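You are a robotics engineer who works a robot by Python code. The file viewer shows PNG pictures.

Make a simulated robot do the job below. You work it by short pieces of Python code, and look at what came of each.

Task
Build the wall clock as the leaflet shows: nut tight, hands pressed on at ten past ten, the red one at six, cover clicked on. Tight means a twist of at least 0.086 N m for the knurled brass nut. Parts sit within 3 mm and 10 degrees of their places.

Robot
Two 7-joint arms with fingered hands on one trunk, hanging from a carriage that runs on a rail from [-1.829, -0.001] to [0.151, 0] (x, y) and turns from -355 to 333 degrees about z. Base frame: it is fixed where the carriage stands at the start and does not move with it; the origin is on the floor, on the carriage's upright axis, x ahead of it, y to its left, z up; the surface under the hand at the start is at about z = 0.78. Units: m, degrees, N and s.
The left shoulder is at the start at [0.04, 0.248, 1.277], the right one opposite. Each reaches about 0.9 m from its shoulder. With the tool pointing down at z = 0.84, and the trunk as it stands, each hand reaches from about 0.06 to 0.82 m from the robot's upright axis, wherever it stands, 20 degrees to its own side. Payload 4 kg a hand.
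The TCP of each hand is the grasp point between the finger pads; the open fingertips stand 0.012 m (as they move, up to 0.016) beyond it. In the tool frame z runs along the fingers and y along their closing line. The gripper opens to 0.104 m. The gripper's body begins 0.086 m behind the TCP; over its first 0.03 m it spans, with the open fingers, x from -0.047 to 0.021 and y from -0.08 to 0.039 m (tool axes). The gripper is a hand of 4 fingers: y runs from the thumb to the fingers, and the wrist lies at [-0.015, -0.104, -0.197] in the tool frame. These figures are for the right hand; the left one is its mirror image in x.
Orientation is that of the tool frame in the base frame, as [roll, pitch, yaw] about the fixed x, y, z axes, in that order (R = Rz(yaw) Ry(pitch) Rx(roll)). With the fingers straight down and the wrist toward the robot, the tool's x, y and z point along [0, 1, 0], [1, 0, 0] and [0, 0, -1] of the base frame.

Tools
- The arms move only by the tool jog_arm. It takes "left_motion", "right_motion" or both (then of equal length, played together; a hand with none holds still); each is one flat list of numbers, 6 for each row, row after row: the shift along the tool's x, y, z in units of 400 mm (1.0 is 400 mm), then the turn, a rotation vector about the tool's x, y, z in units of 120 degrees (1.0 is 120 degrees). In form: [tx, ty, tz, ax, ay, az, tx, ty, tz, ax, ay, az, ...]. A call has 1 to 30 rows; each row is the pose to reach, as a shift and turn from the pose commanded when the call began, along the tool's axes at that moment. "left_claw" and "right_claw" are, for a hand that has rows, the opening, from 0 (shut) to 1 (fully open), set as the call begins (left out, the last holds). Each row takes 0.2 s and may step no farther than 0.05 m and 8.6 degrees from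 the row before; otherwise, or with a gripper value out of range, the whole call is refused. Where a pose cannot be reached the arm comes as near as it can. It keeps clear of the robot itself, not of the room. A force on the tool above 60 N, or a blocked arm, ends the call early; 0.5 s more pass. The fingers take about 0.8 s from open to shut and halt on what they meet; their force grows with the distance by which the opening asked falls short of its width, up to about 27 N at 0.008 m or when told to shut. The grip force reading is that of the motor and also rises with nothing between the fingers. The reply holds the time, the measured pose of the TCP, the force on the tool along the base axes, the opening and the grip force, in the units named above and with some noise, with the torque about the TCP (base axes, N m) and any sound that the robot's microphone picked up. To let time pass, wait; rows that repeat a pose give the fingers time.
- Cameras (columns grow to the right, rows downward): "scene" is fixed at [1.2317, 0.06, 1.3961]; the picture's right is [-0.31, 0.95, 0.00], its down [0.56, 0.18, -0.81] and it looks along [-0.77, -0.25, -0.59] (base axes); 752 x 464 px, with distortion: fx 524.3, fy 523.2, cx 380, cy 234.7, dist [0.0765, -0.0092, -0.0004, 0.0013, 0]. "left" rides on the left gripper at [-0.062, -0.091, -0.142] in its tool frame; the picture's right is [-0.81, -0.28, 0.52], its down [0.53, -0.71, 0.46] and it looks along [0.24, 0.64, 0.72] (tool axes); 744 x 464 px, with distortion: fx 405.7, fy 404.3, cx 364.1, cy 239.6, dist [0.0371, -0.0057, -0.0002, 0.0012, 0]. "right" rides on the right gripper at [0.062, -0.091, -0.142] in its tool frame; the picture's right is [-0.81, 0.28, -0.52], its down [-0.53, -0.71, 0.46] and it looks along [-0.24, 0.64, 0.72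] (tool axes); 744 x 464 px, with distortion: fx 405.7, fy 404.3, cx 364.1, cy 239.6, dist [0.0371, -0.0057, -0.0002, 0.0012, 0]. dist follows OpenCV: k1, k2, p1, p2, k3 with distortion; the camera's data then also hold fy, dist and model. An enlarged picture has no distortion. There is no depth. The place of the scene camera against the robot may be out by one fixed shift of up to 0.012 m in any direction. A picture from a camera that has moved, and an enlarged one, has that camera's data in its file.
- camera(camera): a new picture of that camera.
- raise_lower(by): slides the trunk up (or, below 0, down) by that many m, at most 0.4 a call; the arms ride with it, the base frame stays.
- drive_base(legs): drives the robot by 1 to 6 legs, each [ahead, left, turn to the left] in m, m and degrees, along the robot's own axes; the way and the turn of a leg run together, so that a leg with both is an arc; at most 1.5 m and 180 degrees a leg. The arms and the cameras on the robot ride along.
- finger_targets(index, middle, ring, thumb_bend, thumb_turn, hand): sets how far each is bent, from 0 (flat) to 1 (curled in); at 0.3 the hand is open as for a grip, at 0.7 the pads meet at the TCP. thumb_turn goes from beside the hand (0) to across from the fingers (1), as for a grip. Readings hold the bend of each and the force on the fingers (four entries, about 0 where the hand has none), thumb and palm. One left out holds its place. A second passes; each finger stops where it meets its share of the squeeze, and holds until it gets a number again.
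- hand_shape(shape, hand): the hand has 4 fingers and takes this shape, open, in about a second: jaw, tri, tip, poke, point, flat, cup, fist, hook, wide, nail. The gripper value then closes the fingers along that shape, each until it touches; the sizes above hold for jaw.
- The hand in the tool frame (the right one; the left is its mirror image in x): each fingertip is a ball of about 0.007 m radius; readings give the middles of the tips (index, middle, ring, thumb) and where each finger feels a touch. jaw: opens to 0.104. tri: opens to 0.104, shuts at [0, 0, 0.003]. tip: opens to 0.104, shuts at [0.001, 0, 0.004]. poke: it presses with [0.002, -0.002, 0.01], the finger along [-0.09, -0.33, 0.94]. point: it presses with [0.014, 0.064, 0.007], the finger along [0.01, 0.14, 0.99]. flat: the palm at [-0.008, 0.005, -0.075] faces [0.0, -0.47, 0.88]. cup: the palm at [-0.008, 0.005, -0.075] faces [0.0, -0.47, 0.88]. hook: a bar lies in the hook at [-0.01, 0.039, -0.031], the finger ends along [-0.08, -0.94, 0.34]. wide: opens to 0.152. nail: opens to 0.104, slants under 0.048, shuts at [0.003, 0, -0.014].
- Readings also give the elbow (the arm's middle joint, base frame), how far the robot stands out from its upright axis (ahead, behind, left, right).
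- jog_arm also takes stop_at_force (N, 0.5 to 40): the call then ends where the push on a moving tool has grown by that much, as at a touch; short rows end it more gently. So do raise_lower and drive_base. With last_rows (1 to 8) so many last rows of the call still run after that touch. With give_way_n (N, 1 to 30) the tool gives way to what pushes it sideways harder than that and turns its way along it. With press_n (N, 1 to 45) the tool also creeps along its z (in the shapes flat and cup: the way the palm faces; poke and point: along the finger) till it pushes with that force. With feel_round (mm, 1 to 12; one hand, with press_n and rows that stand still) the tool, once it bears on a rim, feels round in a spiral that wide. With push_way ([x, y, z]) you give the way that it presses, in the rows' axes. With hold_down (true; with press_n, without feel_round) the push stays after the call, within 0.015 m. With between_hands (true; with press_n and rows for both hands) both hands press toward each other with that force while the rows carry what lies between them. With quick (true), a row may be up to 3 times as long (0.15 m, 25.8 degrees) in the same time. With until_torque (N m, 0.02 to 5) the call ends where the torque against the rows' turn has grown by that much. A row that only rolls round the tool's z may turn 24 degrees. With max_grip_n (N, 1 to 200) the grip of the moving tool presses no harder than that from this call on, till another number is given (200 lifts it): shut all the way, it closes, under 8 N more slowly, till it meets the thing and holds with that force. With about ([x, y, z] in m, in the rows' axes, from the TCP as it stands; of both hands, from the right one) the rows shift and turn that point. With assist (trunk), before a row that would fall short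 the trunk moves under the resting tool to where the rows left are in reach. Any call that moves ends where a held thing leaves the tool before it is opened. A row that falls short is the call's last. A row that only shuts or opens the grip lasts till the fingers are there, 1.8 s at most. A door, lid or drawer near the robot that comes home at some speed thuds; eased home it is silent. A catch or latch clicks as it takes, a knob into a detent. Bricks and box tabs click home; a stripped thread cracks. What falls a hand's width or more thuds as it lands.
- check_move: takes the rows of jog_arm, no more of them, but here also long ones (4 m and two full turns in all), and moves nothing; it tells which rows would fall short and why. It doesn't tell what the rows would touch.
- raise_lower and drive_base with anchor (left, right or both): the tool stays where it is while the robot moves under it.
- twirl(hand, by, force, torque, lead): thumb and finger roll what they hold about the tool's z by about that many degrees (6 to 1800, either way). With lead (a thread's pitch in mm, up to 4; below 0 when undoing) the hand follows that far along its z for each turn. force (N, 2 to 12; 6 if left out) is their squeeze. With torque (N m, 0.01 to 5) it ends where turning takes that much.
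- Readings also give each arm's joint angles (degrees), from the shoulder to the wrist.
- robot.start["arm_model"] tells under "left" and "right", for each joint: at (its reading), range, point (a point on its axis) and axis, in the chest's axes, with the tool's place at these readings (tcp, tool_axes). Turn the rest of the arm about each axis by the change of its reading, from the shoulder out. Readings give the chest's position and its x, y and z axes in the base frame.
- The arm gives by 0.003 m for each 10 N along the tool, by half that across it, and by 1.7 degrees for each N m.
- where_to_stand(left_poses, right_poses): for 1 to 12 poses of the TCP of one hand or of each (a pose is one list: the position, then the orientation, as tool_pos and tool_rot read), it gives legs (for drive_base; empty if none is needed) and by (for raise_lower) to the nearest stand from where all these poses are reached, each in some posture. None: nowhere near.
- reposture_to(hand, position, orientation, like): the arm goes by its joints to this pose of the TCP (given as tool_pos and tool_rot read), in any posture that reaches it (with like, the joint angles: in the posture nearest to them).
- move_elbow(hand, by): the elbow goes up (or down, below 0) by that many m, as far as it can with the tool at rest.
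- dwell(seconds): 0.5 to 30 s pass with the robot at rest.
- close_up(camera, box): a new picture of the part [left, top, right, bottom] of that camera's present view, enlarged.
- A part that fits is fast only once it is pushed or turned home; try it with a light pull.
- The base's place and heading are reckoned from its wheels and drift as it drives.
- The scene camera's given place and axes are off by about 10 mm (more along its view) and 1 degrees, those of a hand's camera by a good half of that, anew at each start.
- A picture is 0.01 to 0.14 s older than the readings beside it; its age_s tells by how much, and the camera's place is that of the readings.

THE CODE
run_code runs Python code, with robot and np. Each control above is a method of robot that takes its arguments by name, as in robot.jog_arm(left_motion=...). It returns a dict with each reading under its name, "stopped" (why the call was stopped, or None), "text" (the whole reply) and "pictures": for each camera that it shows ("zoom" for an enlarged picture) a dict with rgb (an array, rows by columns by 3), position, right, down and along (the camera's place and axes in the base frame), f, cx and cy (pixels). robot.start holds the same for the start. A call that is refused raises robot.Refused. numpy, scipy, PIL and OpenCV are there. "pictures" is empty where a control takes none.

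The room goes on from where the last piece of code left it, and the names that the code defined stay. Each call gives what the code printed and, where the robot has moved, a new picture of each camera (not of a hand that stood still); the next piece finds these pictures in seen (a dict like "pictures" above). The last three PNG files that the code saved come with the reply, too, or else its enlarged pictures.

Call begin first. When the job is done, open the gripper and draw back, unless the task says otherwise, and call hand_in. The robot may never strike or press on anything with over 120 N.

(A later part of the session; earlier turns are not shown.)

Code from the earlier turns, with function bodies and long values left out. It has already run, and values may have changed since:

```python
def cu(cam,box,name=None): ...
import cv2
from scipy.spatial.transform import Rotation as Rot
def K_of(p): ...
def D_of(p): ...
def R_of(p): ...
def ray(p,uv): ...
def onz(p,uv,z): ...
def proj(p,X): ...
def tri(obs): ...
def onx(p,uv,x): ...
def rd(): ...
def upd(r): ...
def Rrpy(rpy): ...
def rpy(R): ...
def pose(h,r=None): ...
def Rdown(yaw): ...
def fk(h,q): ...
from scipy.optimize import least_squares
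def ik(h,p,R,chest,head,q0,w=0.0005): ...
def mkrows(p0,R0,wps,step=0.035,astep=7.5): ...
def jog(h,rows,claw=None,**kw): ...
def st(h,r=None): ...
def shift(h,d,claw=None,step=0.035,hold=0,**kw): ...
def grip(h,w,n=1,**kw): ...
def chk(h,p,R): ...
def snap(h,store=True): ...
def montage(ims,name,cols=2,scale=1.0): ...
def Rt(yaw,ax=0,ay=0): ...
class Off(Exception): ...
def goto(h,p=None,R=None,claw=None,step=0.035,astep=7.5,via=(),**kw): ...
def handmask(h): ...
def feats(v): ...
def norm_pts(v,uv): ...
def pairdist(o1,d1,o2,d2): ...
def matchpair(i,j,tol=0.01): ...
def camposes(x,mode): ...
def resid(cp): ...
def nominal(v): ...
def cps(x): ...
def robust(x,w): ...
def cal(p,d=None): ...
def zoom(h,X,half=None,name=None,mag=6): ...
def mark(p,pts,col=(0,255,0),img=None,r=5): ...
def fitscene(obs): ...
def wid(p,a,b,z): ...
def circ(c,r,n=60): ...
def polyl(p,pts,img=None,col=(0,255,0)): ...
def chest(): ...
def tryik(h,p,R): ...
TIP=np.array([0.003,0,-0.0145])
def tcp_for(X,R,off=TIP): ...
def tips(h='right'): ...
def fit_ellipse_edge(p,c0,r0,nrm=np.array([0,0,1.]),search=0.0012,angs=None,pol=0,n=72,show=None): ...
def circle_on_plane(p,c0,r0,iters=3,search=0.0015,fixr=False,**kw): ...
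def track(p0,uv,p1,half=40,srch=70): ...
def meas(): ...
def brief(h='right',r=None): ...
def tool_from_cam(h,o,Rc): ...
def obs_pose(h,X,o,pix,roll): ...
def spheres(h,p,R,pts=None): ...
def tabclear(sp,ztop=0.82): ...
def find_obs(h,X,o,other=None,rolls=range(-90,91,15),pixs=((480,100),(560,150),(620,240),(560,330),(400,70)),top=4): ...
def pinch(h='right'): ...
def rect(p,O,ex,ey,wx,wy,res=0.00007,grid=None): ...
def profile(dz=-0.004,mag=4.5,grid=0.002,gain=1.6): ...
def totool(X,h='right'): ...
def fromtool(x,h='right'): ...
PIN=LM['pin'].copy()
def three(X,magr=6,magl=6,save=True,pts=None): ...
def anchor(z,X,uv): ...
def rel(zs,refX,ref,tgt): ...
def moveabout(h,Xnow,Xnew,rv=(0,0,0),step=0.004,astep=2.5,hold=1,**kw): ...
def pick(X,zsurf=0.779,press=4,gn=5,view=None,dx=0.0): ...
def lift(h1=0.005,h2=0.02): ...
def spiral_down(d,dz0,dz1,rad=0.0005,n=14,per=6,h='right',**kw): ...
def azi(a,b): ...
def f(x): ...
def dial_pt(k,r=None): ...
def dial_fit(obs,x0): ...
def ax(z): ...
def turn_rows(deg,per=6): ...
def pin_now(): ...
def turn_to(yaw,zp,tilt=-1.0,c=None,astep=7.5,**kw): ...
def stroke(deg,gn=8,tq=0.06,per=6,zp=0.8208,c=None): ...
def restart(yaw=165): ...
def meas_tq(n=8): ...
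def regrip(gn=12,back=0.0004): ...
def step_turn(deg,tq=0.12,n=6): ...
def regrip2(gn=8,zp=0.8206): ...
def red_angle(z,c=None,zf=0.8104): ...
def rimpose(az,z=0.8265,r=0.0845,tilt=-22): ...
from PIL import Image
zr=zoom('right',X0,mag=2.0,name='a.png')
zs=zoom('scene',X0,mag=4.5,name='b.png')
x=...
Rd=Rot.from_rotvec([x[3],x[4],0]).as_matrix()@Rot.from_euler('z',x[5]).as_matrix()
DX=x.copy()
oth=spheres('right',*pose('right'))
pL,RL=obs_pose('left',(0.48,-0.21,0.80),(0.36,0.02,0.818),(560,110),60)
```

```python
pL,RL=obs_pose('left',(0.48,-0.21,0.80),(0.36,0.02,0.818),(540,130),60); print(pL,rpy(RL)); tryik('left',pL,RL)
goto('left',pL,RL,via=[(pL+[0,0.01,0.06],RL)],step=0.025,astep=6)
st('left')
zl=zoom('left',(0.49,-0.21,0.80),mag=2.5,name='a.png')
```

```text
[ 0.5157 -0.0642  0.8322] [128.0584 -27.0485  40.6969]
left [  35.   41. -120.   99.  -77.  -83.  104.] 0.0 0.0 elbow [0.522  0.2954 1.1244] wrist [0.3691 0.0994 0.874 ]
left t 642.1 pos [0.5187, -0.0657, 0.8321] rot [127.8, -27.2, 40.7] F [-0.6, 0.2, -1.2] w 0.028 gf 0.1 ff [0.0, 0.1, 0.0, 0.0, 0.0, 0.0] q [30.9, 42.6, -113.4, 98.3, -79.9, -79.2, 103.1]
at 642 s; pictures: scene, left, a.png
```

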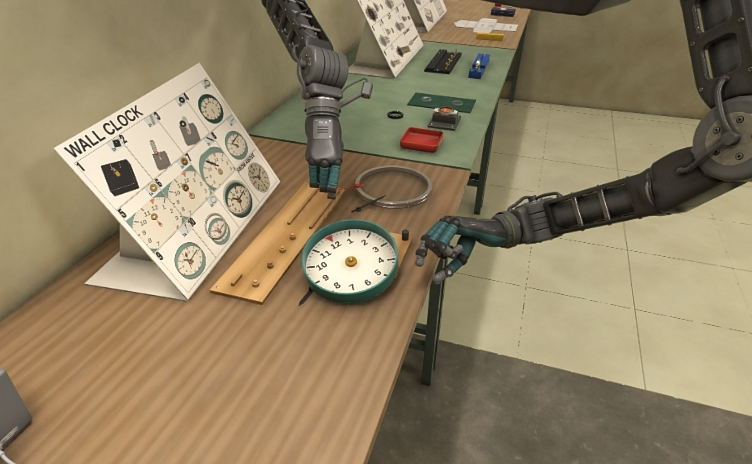

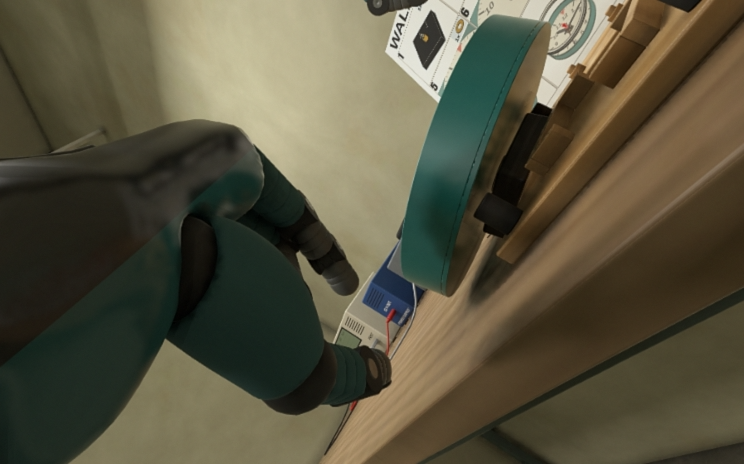

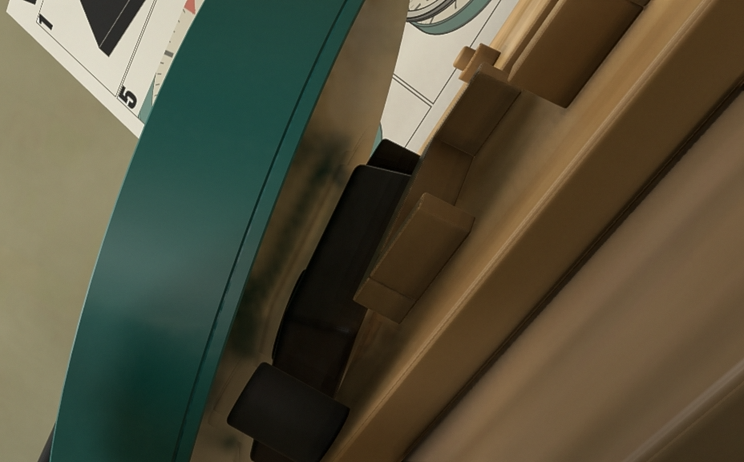

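```python
def upright(z,X,wx,wy,res=0.00012,gamma=0.55):
    d=np.array(X)-z['position']; d/=np.linalg.norm(d); ex=np.cross(d,[0,0,1.]); ex/=np.linalg.norm(ex); ey=np.cross(ex,d)
    im=rect(z,X,ex,ey,wx,wy,res)
    im=(255*(im/255.)**gamma).astype(np.uint8)
    K=np.linalg.norm(np.array(X)-z['position'])/res
    v=dict(position=z['position'],ex=ex,ey=ey,d=d,f=K,cx=wx/res,cy=wy/res,rgb=im)
    return v
def vproj(v,X):
    c=(np.atleast_2d(X)-v['position']); return np.c_[v['cx']+v['f']*(c@v['ex'])/(c@v['d']),v['cy']-v['f']*(c@v['ey'])/(c@v['d'])]
def vray(v,uv):
    d=v['d']+(uv[0]-v['cx'])/v['f']*v['ex']-(uv[1]-v['cy'])/v['f']*v['ey']; return v['position'],d/np.linalg.norm(d)
def vline(v,pts,im=None,col=(0,255,0)):
    im=v['rgb'].copy() if im is None else im
    cv2.polylines(im,[np.round(vproj(v,pts)*16).astype(np.int32)],False,col,1,cv2.LINE_AA,4); return im
def movbox(c,Rm,h=0.028):
    # c dial face centre
    b=[c+Rm@np.array([sx*h,sy*h,-0.0224]) for sx,sy in((1,1),(1,-1),(-1,-1),(-1,1),(1,1))]
    t=[c+Rm@np.array([sx*h,sy*h,-0.0064]) for sx,sy in((1,1),(1,-1),(-1,-1),(-1,1),(1,1))]
    return [np.array(b),np.array(t)]+[np.array([b[i],t[i]]) for i in range(4)]
def Rof(x,yaw=None): return Rot.from_rotvec([x[3],x[4],0]).as_matrix()@Rot.from_euler('z',x[5] if yaw is None else np.radians(yaw)).as_matrix()
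zl=zoom('left',(0.495,-0.225,0.803),mag=3)
v=upright(zl,(0.495,-0.225,0.803),0.06,0.03,0.0001)
im=v['rgb'].copy()
for L in movbox(DX[:3],Rof(DX,-107)): im=vline(v,L,im)
im=vline(v,np.array([DX[:3]+Rof(DX,-107)@[s,0,-0.006] for s in (0,0.05)]),im,(255,0,0))
Image.fromarray(v['rgb']).save('a.png'); Image.fromarray(im).save('b.png')
```

```text
at 642 s; pictures: a.png, b.png
```

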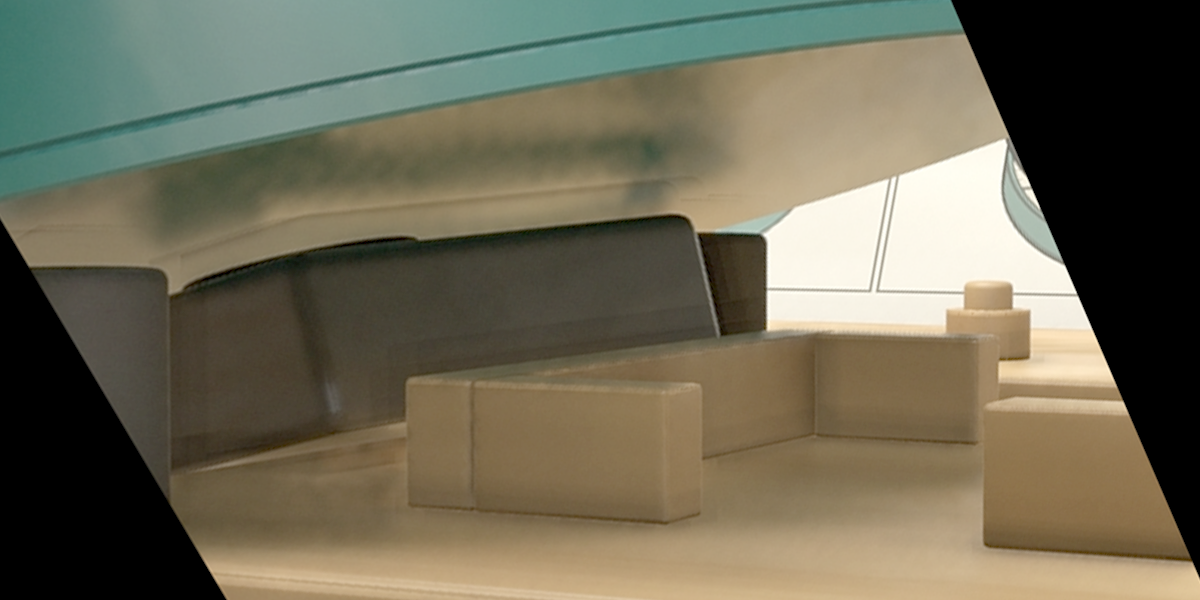

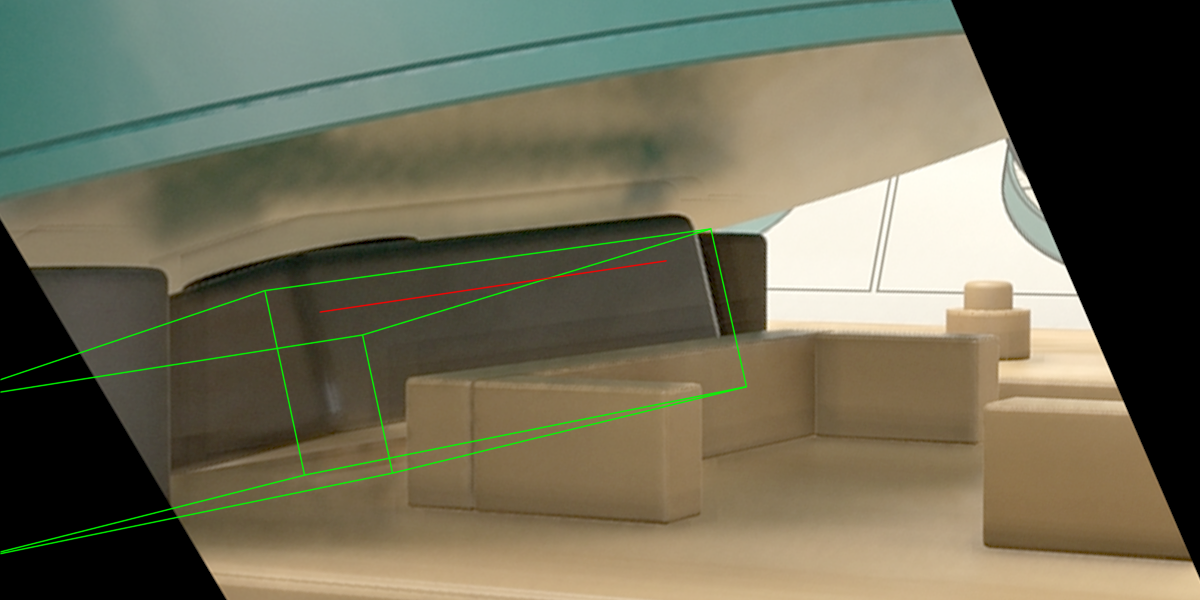

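```python
Rn=Rot.from_rotvec([DX[3],DX[4],0]).as_matrix(); nrm=Rn[:,2]
Rg=Rn@Rt(165,-1.0,0)
Pp=DX[:3]+nrm*0.045
pg=tcp_for(Pp,Rg); print(pg,rpy(Rg)); tryik('right',pg,Rg)
p0,R0=pose('right')
goto('right',pg,Rg,via=[(pg+nrm*0.025+[0,0,0.01],Rg)],step=0.02,astep=7); brief()
pin=DX[:3]+nrm*0.0188
zs=three(pin,magr=4,magl=4,pts=[pin,DX[:3]])
```

```text
[ 0.53   -0.2099  0.8367] [-177.0078  -13.5781  164.5245]
right [ 57.  17. -91.  66. 104. -60. -64.] 0.0 0.0 elbow [ 0.2607 -0.4249  1.1731] wrist [ 0.5647 -0.317   1.03  ]
t 644.8 tool_pos:[0.5304, -0.208, 0.836] | tool_rot:[-177.1, -13.5, 164.4] | contact_force:[0.3, -0.6, 0.0] | grip_width:0.0287 | finger_force:0.1 | finger forces:[0.0, 0.1, 0.0, 0.1, 0.1, 0.0] | tips [0.0022, 0.0207, -0.0138] [0.0019, -0.022, -0.0153]
at 645 s; pictures: scene, right, a.png, b.png, c.png
```

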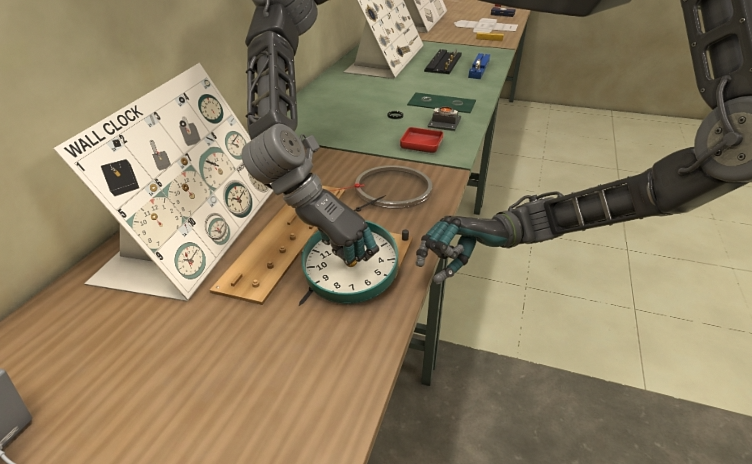

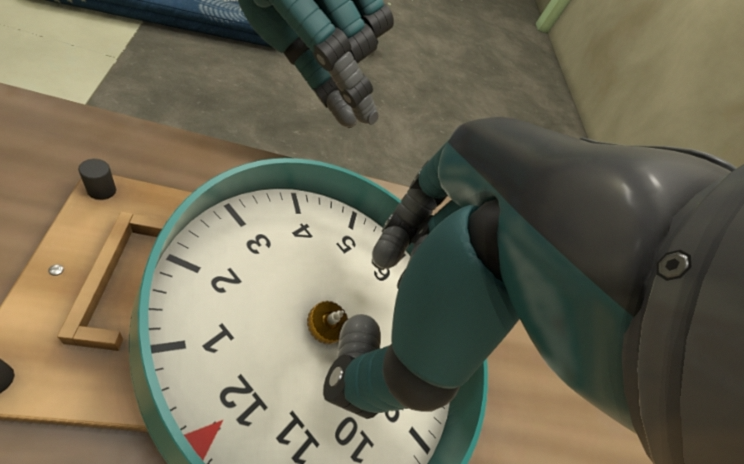

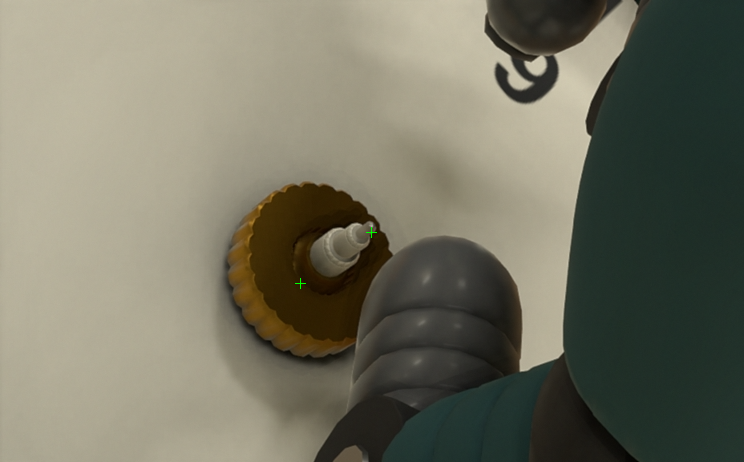

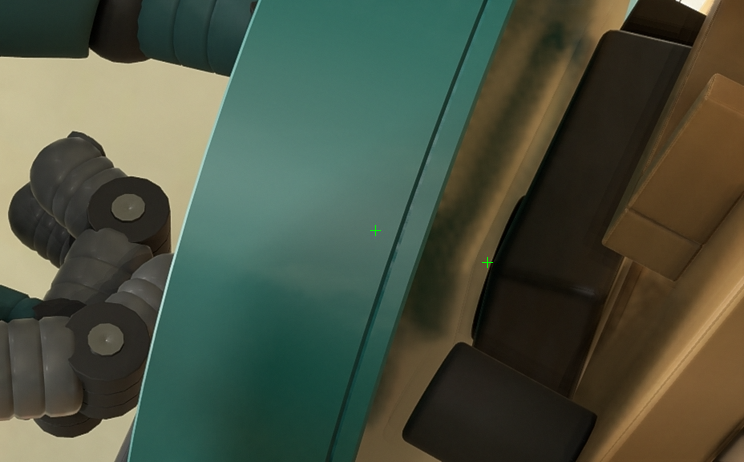

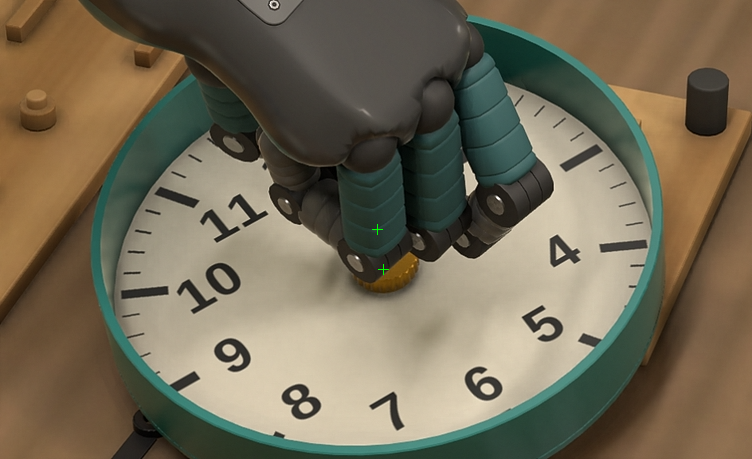

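```python
pr=cal(snap('right'))
x=dial_fit([(pr,{1:(185,344),2:(199,269),3:(244,225),4:(298,213),5:(352,229),9:(411,434)}),(zr,{4:(179,122),5:(228,100),6:(296,113),7:(363,151),8:(415,205),9:(452,267),11:(435,371)}),(zs[2],{3:(563,167),4:(600,248),5:(581,336),9:(197,376),10:(168,292),11:(196,205)})],DX)
DX=x.copy(); Rn=Rot.from_rotvec([DX[3],DX[4],0]).as_matrix(); nrm=Rn[:,2]
Rg=Rn@Rt(165,-1.0,0)
goto('right',tcp_for(DX[:3]+nrm*0.02,Rg),Rg,step=0.006); print((pinch()-DX[:3])@Rn)
r=shift('right',DX[:3]+nrm*0.0088-pinch(),step=0.002,hold=2); brief(); print((pinch()-DX[:3])@Rn)
zz=zoom('right',DX[:3]+nrm*0.004,mag=4,name='a.png')
```

```text
dial c [ 0.5198 -0.2094  0.8078] tilt xy [-0.0144 14.3329] 12 at -128.70542158406138 rms 1.3180825204818067
[ 0.0003 -0.0003  0.0202]
t 647.8 tool_pos:[0.5226, -0.211, 0.8006] | tool_rot:[-177.0, -13.5, 164.3] | contact_force:[0.4, 0.7, 1.6] | mean force:[-0.16, -0.1, 0.51] | grip_width:0.0292 | finger_force:0.1 | finger forces:[0.0, 0.0, 0.0, 0.1, 0.1, 0.1] | tips [0.0022, 0.0207, -0.0138] [0.0019, -0.022, -0.0153]
[ 0.0015 -0.001   0.0082]
at 648 s; pictures: scene, right, a.png
```

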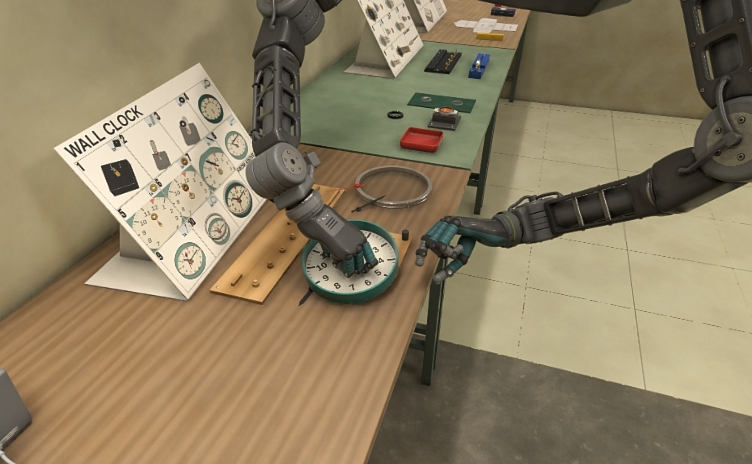

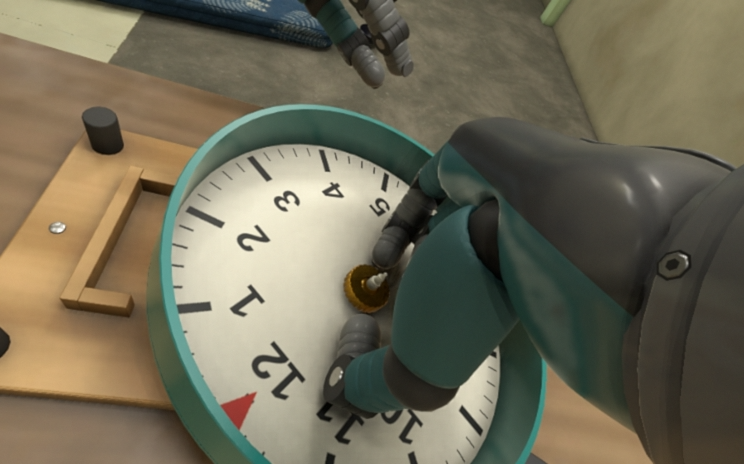

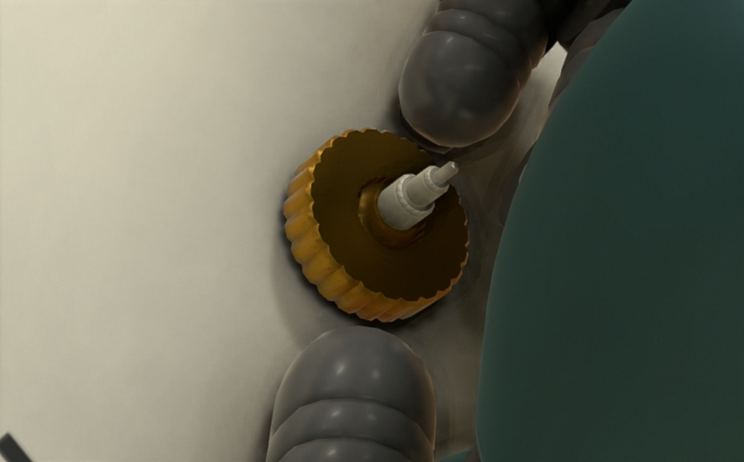

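```python
def onplane(z,uv,P,n):
    o,d=ray(z,uv); return o+d*np.dot(np.array(P)-o,n)/np.dot(d,n)
Xp=onplane(zz,(453,164),DX[:3]+nrm*0.0188,nrm); print('pin',Xp,'tool',totool(Xp),(Xp-DX[:3])@Rn)
d=DX[:3]+nrm*0.0085-pinch(); 
r=shift('right',d*0.8,step=0.002,hold=2); print((pinch()-DX[:3])@Rn)
zz=zoom('right',DX[:3]+nrm*0.004,mag=4)
Image.fromarray(mark(zz,[fromtool(TIP+[0,0,-0.0103]),fromtool(TIP+[0,0,0.003])])).save('a.png')
r=grip('right',0,4,max_grip_n=8); brief()
def watch(n=5,h='right'):
    for i in range(n):
        r=upd(robot.dwell(seconds=0.5)); print(r['t'],'F',r[h+'_mean force'],'w',r[h+'_grip_width'],'gf',r[h+'_finger_force'],r[h+'_finger forces'],r[h+'_fingertips'][0],r[h+'_fingertips'][3])
watch()
zz=zoom('right',DX[:3]+nrm*0.004,mag=4,name='b.png')
```

```text
pin [ 0.5251 -0.2078  0.8259] tool [ 0.0044  0.0025 -0.0251] [0.0007 0.0016 0.0188]
[-0.0012  0.0008  0.0086]
t 650.9 tool_pos:[0.5214, -0.21, 0.8029] | tool_rot:[-177.2, -13.6, 164.5] | contact_force:[0.7, 0.9, 3.4] | mean force:[0.07, 0.31, 0.72] | grip_width:0.0164 | finger_force:7.9 | finger forces:[6.0, 0.0, 0.0, 0.1, 6.5, 0.0] | touch:[[0.0024, 0.0091, -0.0107], None, None, [0.0025, -0.0109, -0.012]] | tips [0.003, 0.0141, -0.0139] [0.0026, -0.0159, -0.0144]
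651.4 F [0.05, -0.04, 3.54] w 0.0158 gf 8.0 [7.9, 0.0, 0.0, 0.0, 8.4, 0.0] [0.003, 0.0141, -0.0139] [0.0026, -0.0159, -0.0144]
651.9 F [0.07, -0.07, 2.87] w 0.0158 gf 8.1 [7.8, 0.0, 0.1, 0.0, 8.4, 0.1] [0.003, 0.0141, -0.0139] [0.0026, -0.0159, -0.0144]
652.4 F [0.0, 0.07, 2.55] w 0.0158 gf 8.3 [7.7, 0.0, 0.0, 0.0, 8.4, 0.0] [0.003, 0.0141, -0.0139] [0.0026, -0.0159, -0.0144]
653.0 F [-0.12, -0.13, 2.96] w 0.0158 gf 8.0 [7.9, 0.1, 0.0, 0.1, 8.4, 0.0] [0.003, 0.0141, -0.0139] [0.0026, -0.0159, -0.0144]
653.5 F [-0.03, 0.02, 2.93] w 0.0158 gf 7.8 [7.9, 0.0, 0.0, 0.0, 8.3, 0.0] [0.003, 0.0141, -0.0139] [0.0026, -0.0159, -0.0144]
at 653 s; pictures: scene, right, a.png, b.png
```

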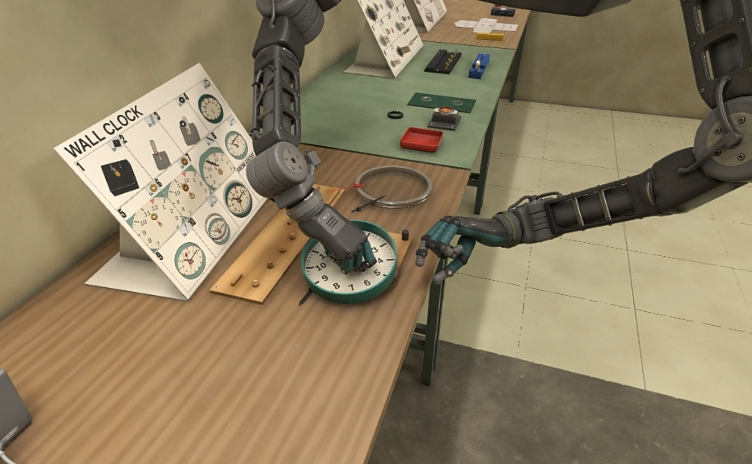

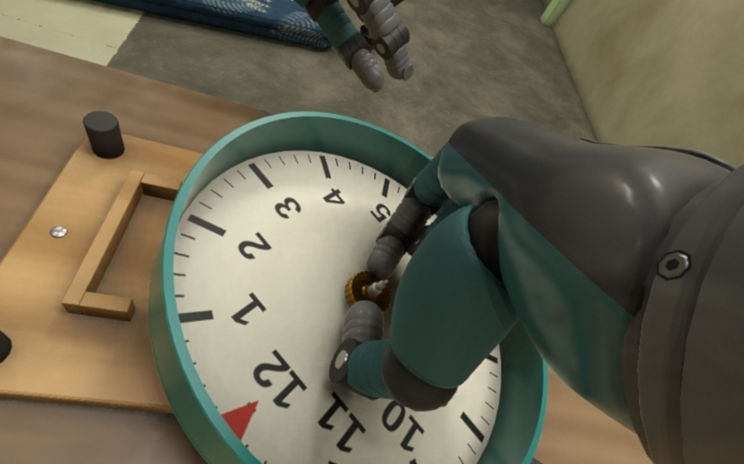

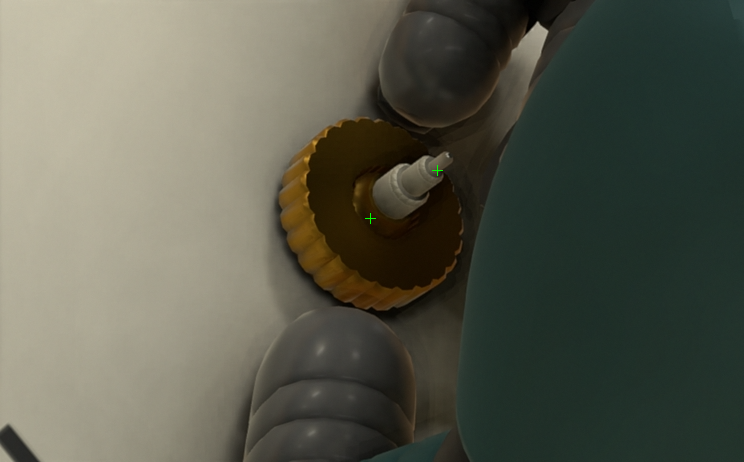

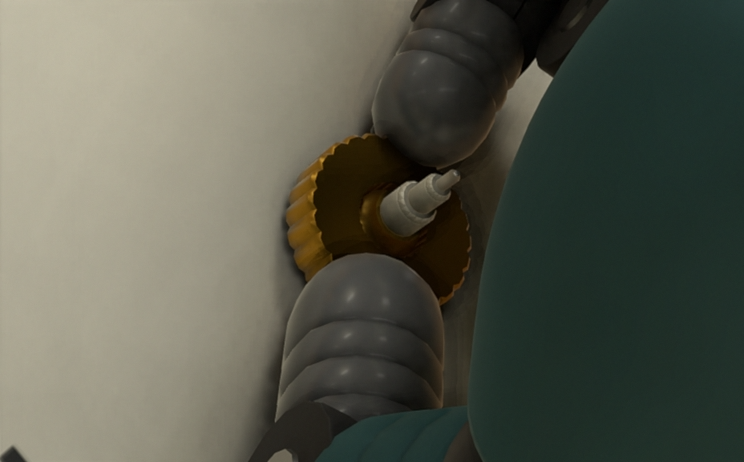

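```python
r=shift('right',nrm*0.004,step=0.0005,hold=1); brief()
watch(3)
zz=zoom('right',fromtool(TIP+[0,0,0.004]),mag=4,name='b.png')
zl=zoom('left',(0.495,-0.225,0.803),mag=3)
v=upright(zl,(0.495,-0.225,0.803),0.06,0.03,0.00013); Image.fromarray(v['rgb']).save('a.png')
```

```text
t 655.5 tool_pos:[0.5221, -0.2087, 0.8049] | tool_rot:[-177.0, -13.5, 164.4] | contact_force:[0.1, 0.5, -2.6] | grip_width:0.0158 | finger_force:3.7 | finger forces:[3.3, 0.0, 0.1, 0.0, 3.1, 0.0] | touch:[[0.0012, 0.0093, -0.0082], None, None, [0.0025, -0.011, -0.0088]] | tips [0.003, 0.0141, -0.0139] [0.0014, -0.0165, -0.0149]
656.0 F [0.31, 0.46, -1.3] w 0.0158 gf 3.3 [3.2, 0.0, 0.0, 0.1, 3.1, 0.0] [0.003, 0.0141, -0.0139] [0.0014, -0.0165, -0.0149]
656.5 F [0.31, 0.24, -1.56] w 0.0158 gf 4.0 [3.4, 0.1, 0.0, 0.0, 3.3, 0.0] [0.003, 0.0141, -0.0139] [0.0014, -0.0165, -0.0149]
657.0 F [0.15, -0.01, -1.51] w 0.0158 gf 3.9 [3.2, 0.0, 0.0, 0.0, 3.3, 0.0] [0.003, 0.0141, -0.0139] [0.0014, -0.0165, -0.0149]
at 657 s; pictures: scene, b.png, a.png
```

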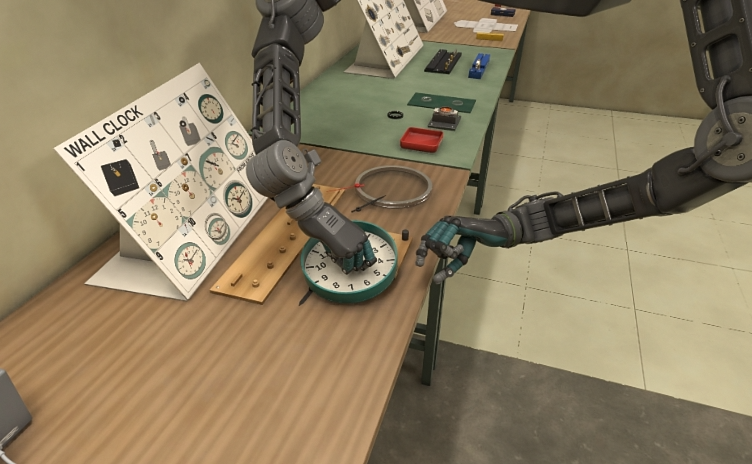

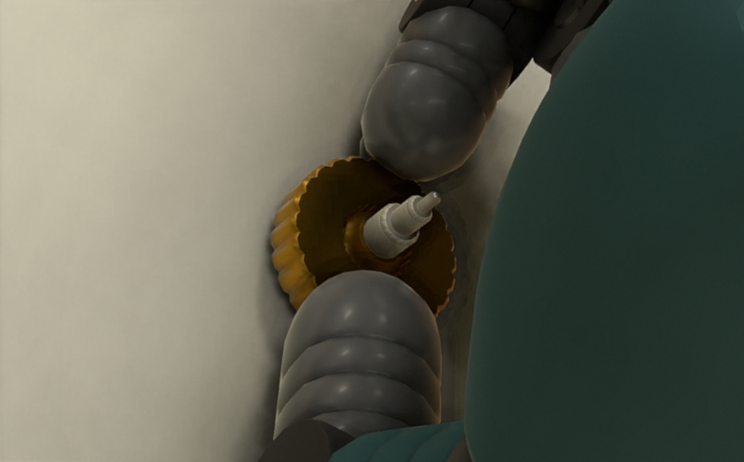

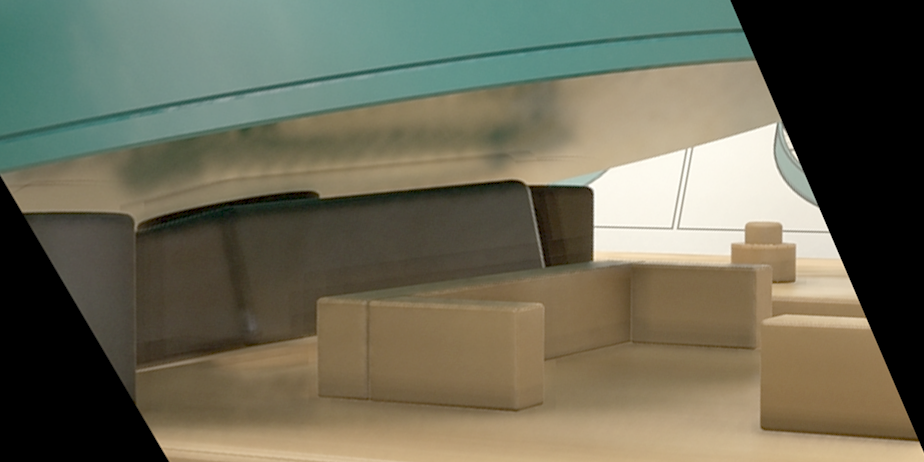

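```python
r=grip('right',0,4,max_grip_n=10); brief()
watch(3)
zz=zoom('right',fromtool(TIP+[0,0,0.004]),mag=4,name='b.png')
```

```text
t 657.9 tool_pos:[0.5222, -0.2089, 0.8051] | tool_rot:[-177.0, -13.5, 164.4] | contact_force:[-0.4, -0.8, -1.3] | mean force:[0.03, -0.13, -1.1] | grip_width:0.0155 | finger_force:4.1 | finger forces:[3.4, 0.1, 0.0, 0.0, 3.5, 0.0] | touch:[[0.0018, 0.0095, -0.0097], None, None, [0.0035, -0.0114, -0.0094]] | tips [0.003, 0.0141, -0.0139] [0.0029, -0.0157, -0.0148]
658.4 F [0.16, 0.16, -1.0] w 0.0155 gf 4.4 [3.4, 0.1, 0.0, 0.0, 3.6, 0.0] [0.003, 0.0141, -0.0139] [0.0029, -0.0157, -0.0148]
658.9 F [0.12, -0.01, -0.75] w 0.0155 gf 4.6 [3.4, 0.1, 0.0, 0.0, 3.5, 0.1] [0.003, 0.0141, -0.0139] [0.0029, -0.0157, -0.0148]
659.4 F [0.41, 0.13, -1.29] w 0.0155 gf 4.6 [3.6, 0.1, 0.0, 0.0, 3.6, 0.0] [0.003, 0.0141, -0.0139] [0.0029, -0.0157, -0.0148]
at 659 s; pictures: scene, b.png
```

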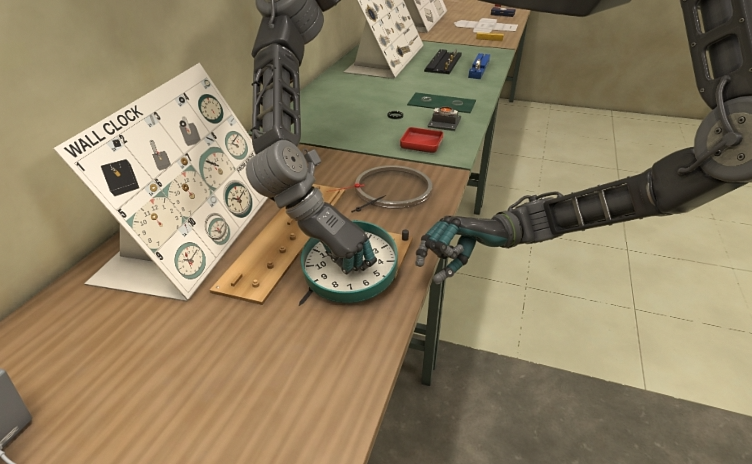

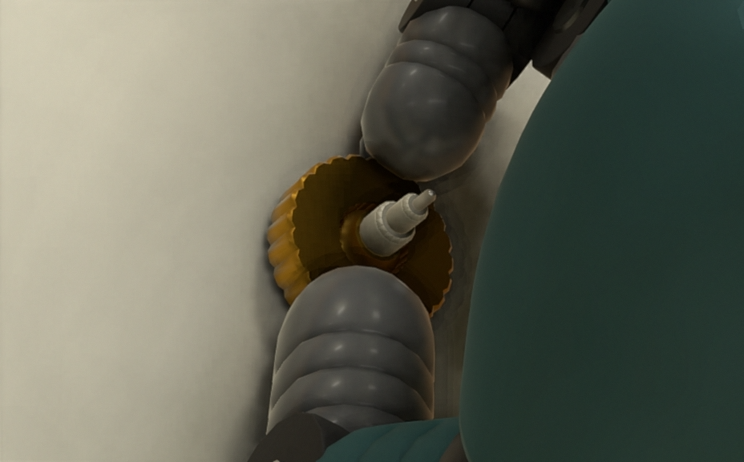

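```python
r=shift('right',(0,0,0.003),step=0.0005,hold=1); brief()
z1=zoom('right',fromtool(TIP+[0,0,0.004]),mag=4)
watch(4)
z2=zoom('right',fromtool(TIP+[0,0,0.004]),mag=4)
montage([z1['rgb'],z2['rgb']],'b.png')
zl=zoom('left',(0.495,-0.225,0.803),mag=3)
v=upright(zl,(0.495,-0.225,0.803),0.06,0.03,0.00013); Image.fromarray(v['rgb']).save('a.png')
```

```text
t 661.1 tool_pos:[0.5217, -0.21, 0.8083] | tool_rot:[-177.0, -13.5, 164.3] | contact_force:[0.2, 0.9, -2.2] | grip_width:0.0151 | finger_force:4.5 | finger forces:[3.1, 0.0, 0.0, 0.0, 3.1, 0.0] | touch:[[0.0016, 0.0099, -0.0077], None, None, [0.0044, -0.0118, -0.0082]] | tips [0.0021, 0.0139, -0.0136] [0.0029, -0.0157, -0.0148]
661.6 F [-0.16, -0.37, -1.73] w 0.0151 gf 4.3 [3.2, 0.0, 0.1, 0.1, 3.2, 0.0] [0.0021, 0.0139, -0.0136] [0.0029, -0.0157, -0.0148]
662.1 F [0.02, 0.0, -1.73] w 0.0151 gf 4.5 [3.2, 0.0, 0.0, 0.1, 3.1, 0.0] [0.0021, 0.0139, -0.0136] [0.0029, -0.0157, -0.0148]
662.6 F [-0.01, -0.09, -1.34] w 0.0151 gf 4.3 [3.2, 0.0, 0.1, 0.1, 3.1, 0.0] [0.0021, 0.0139, -0.0136] [0.0029, -0.0157, -0.0148]
663.1 F [0.18, 0.01, -1.53] w 0.0151 gf 4.1 [3.3, 0.0, 0.0, 0.0, 3.0, 0.0] [0.0021, 0.0139, -0.0136] [0.0029, -0.0157, -0.0148]
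at 663 s; pictures: scene, b.png, a.png
```

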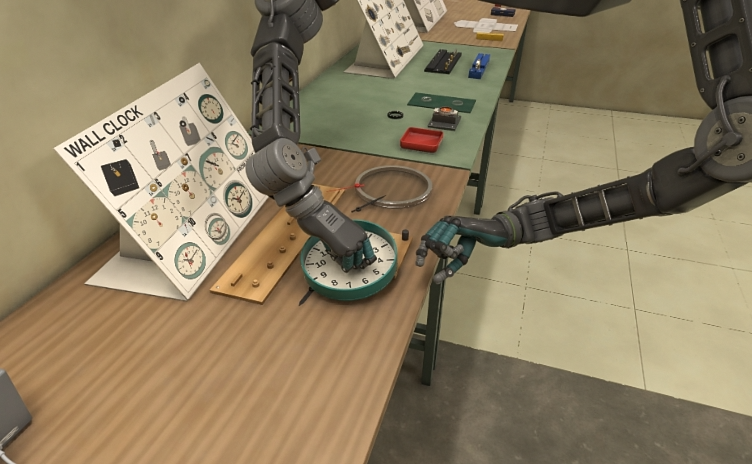

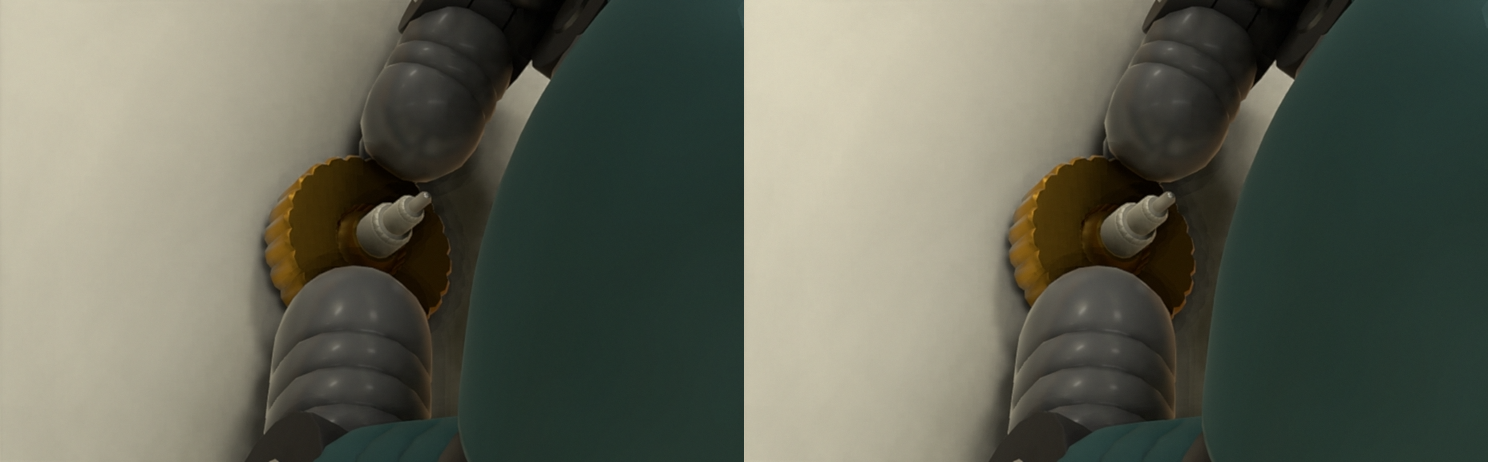

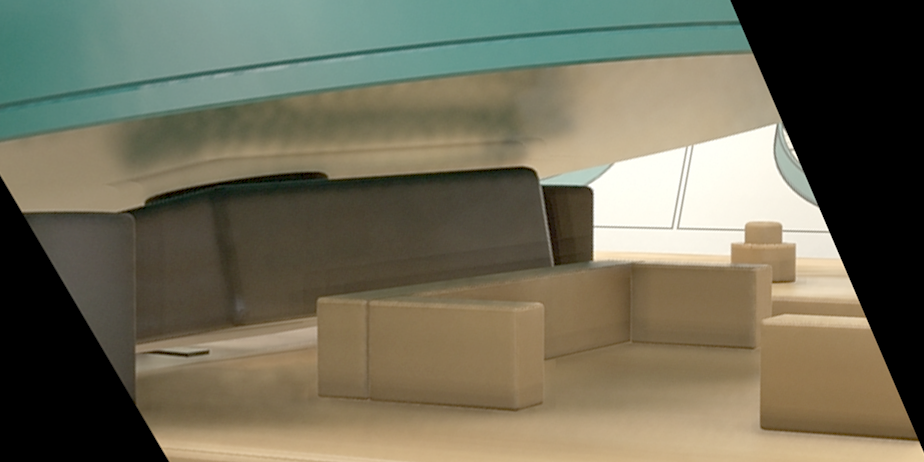

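```python
N0=fromtool(TIP+[0,0,0.006])
r=moveabout('right',N0,N0+[-0.002,0,0.011],rv=(0,-13.5,0),step=0.0009,astep=1.0,hold=1); brief()
watch(1)
pr=cal(snap('right')); Image.fromarray(pr['rgb']).resize((1488,928),Image.LANCZOS).save('b.png')
zs=zoom('scene',N0,mag=4.5,name='c.png')
zl=zoom('left',(0.495,-0.225,0.81),mag=2)
v=upright(zl,(0.495,-0.225,0.81),0.09,0.04,0.00017); Image.fromarray(v['rgb']).save('a.png')
```

```text
t 666.2 tool_pos:[0.5223, -0.2092, 0.82] | tool_rot:[179.5, -0.9, 164.9] | contact_force:[-0.6, 0.1, -1.2] | grip_width:0.0135 | finger_force:9.7 | finger forces:[8.8, 0.0, 0.0, 0.0, 8.6, 0.0] | touch:[[0.0012, 0.0098, -0.0066], None, None, [0.0029, -0.0102, -0.0071]] | tips [0.0032, 0.0133, -0.0124] [0.0022, -0.016, -0.0154]
666.8 F [0.24, -0.13, -1.56] w 0.0135 gf 10.0 [8.8, 0.1, 0.1, 0.0, 8.7, 0.0] [0.0032, 0.0133, -0.0124] [0.0022, -0.016, -0.0154]
at 667 s; pictures: scene, right, b.png, c.png, a.png
```

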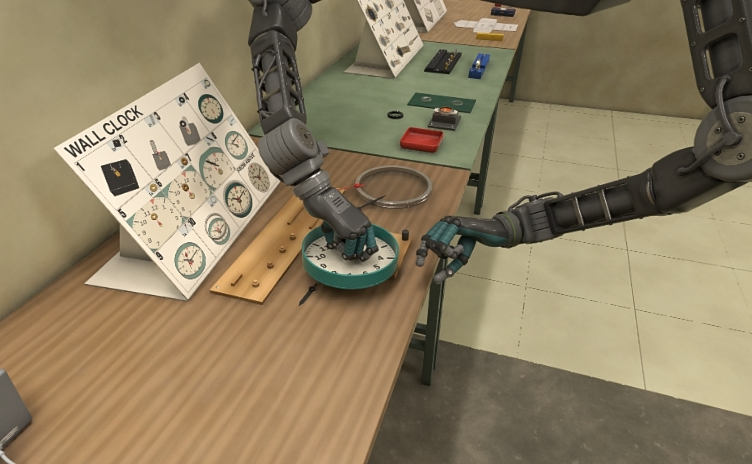

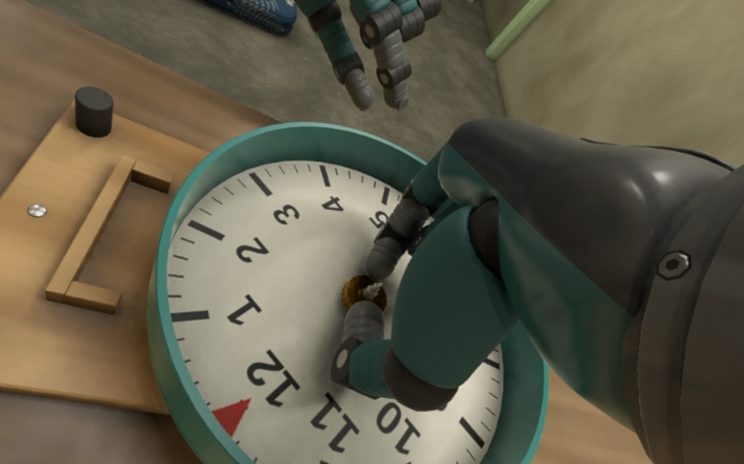

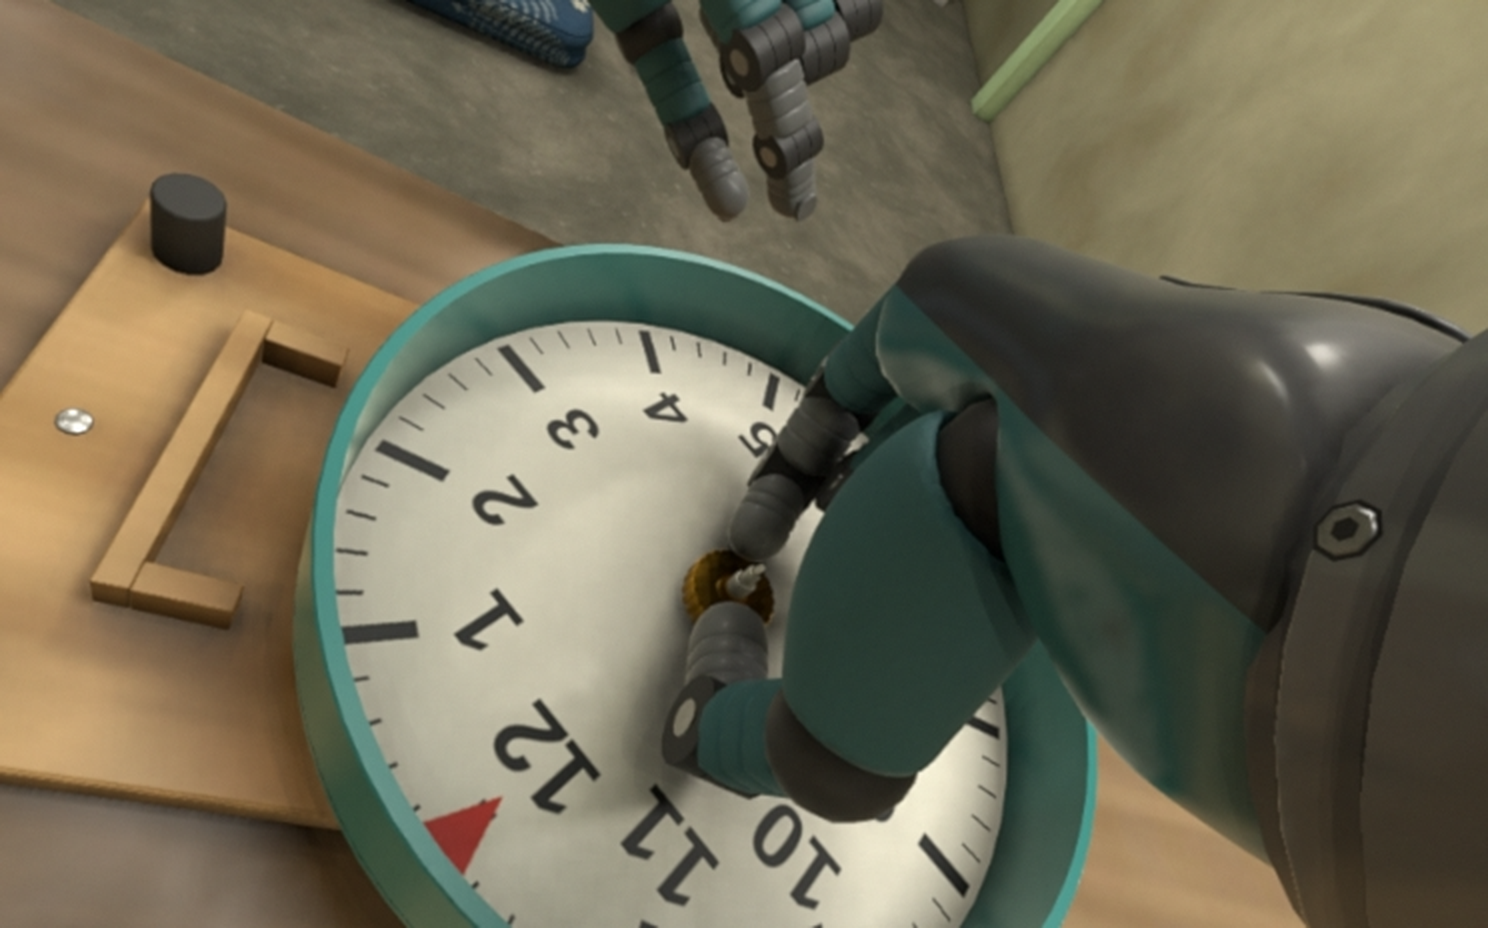

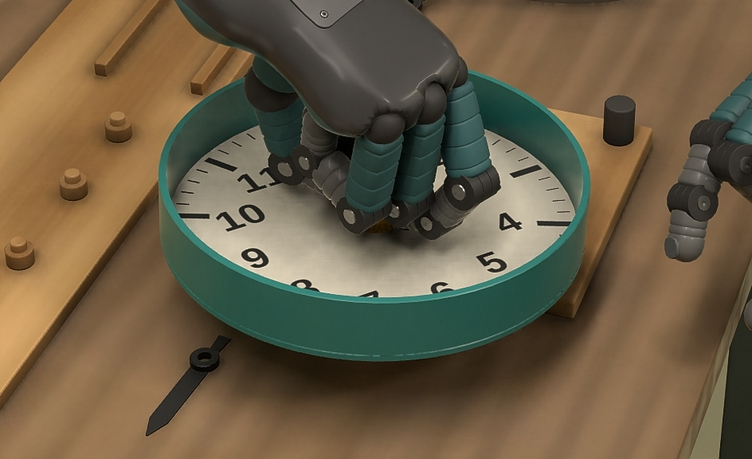

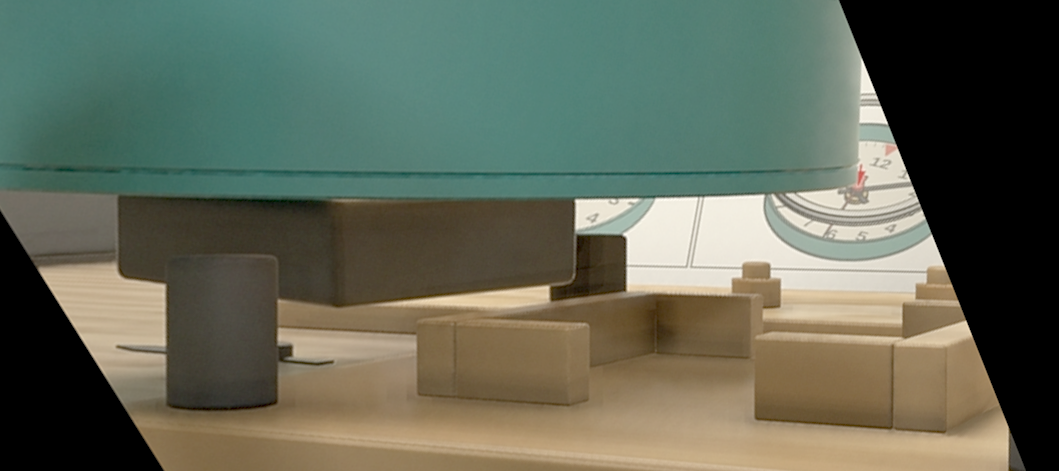

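```python
x=dial_fit([(pr,{1:(208.5,314.5),2:(222.5,236.5),3:(269,194),4:(328,186),5:(384.5,203),9:(460.5,419.5)}),(zs,{3:(513,176),4:(538,223),10:(210,215),11:(236,168)})],np.r_[0.52,-0.21,0.824,0,0,np.radians(-128)])
DX=x.copy()
def mov_fit(v,uv,DX,yaw0,signs=((-1,1),(-1,-1),(1,-1)),h=0.028):
    # corners at the bottom of the movement; free: yaw, image shift, half size
    def f(p):
        Rm=Rof(DX,p[0]); P=np.array([DX[:3]+Rm@[sx*(p[3]-0.0006),sy*(p[3]-0.0006),-0.0224] for sx,sy in signs])
        return np.r_[(vproj(v,P)+p[1:3]-np.array(uv)).ravel(),(p[3]-h)*2000]
    s=least_squares(f,[yaw0,0,0,h],x_scale=[1,5,5,.001]); print('yaw,shift,h',s.x,'res',np.round(s.fun,1)); return s.x
m=mov_fit(v,[(118,277),(338,306),(577,282)],DX,-107)
im=v['rgb'].copy()
for L in movbox(DX[:3],Rof(DX,m[0])): im=vline(v,L,im)
for L in movbox(np.r_[PIN[:2],0.8104],Rof(np.zeros(6),-90),0.029): im=vline(v,L,im,(255,0,0))
Image.fromarray(im).save('a.png')
```

```text
dial c [ 0.5208 -0.2095  0.8223] tilt xy [-2.2427 -2.5856] 12 at -130.4089024849237 rms 0.806378982292807
yaw,shift,h [-102.7856   -0.231   -16.765     0.028 ] res [ 0.3 -2.4  0.1  3.9 -0.4 -1.5  0. ]
at 667 s; pictures: a.png
```

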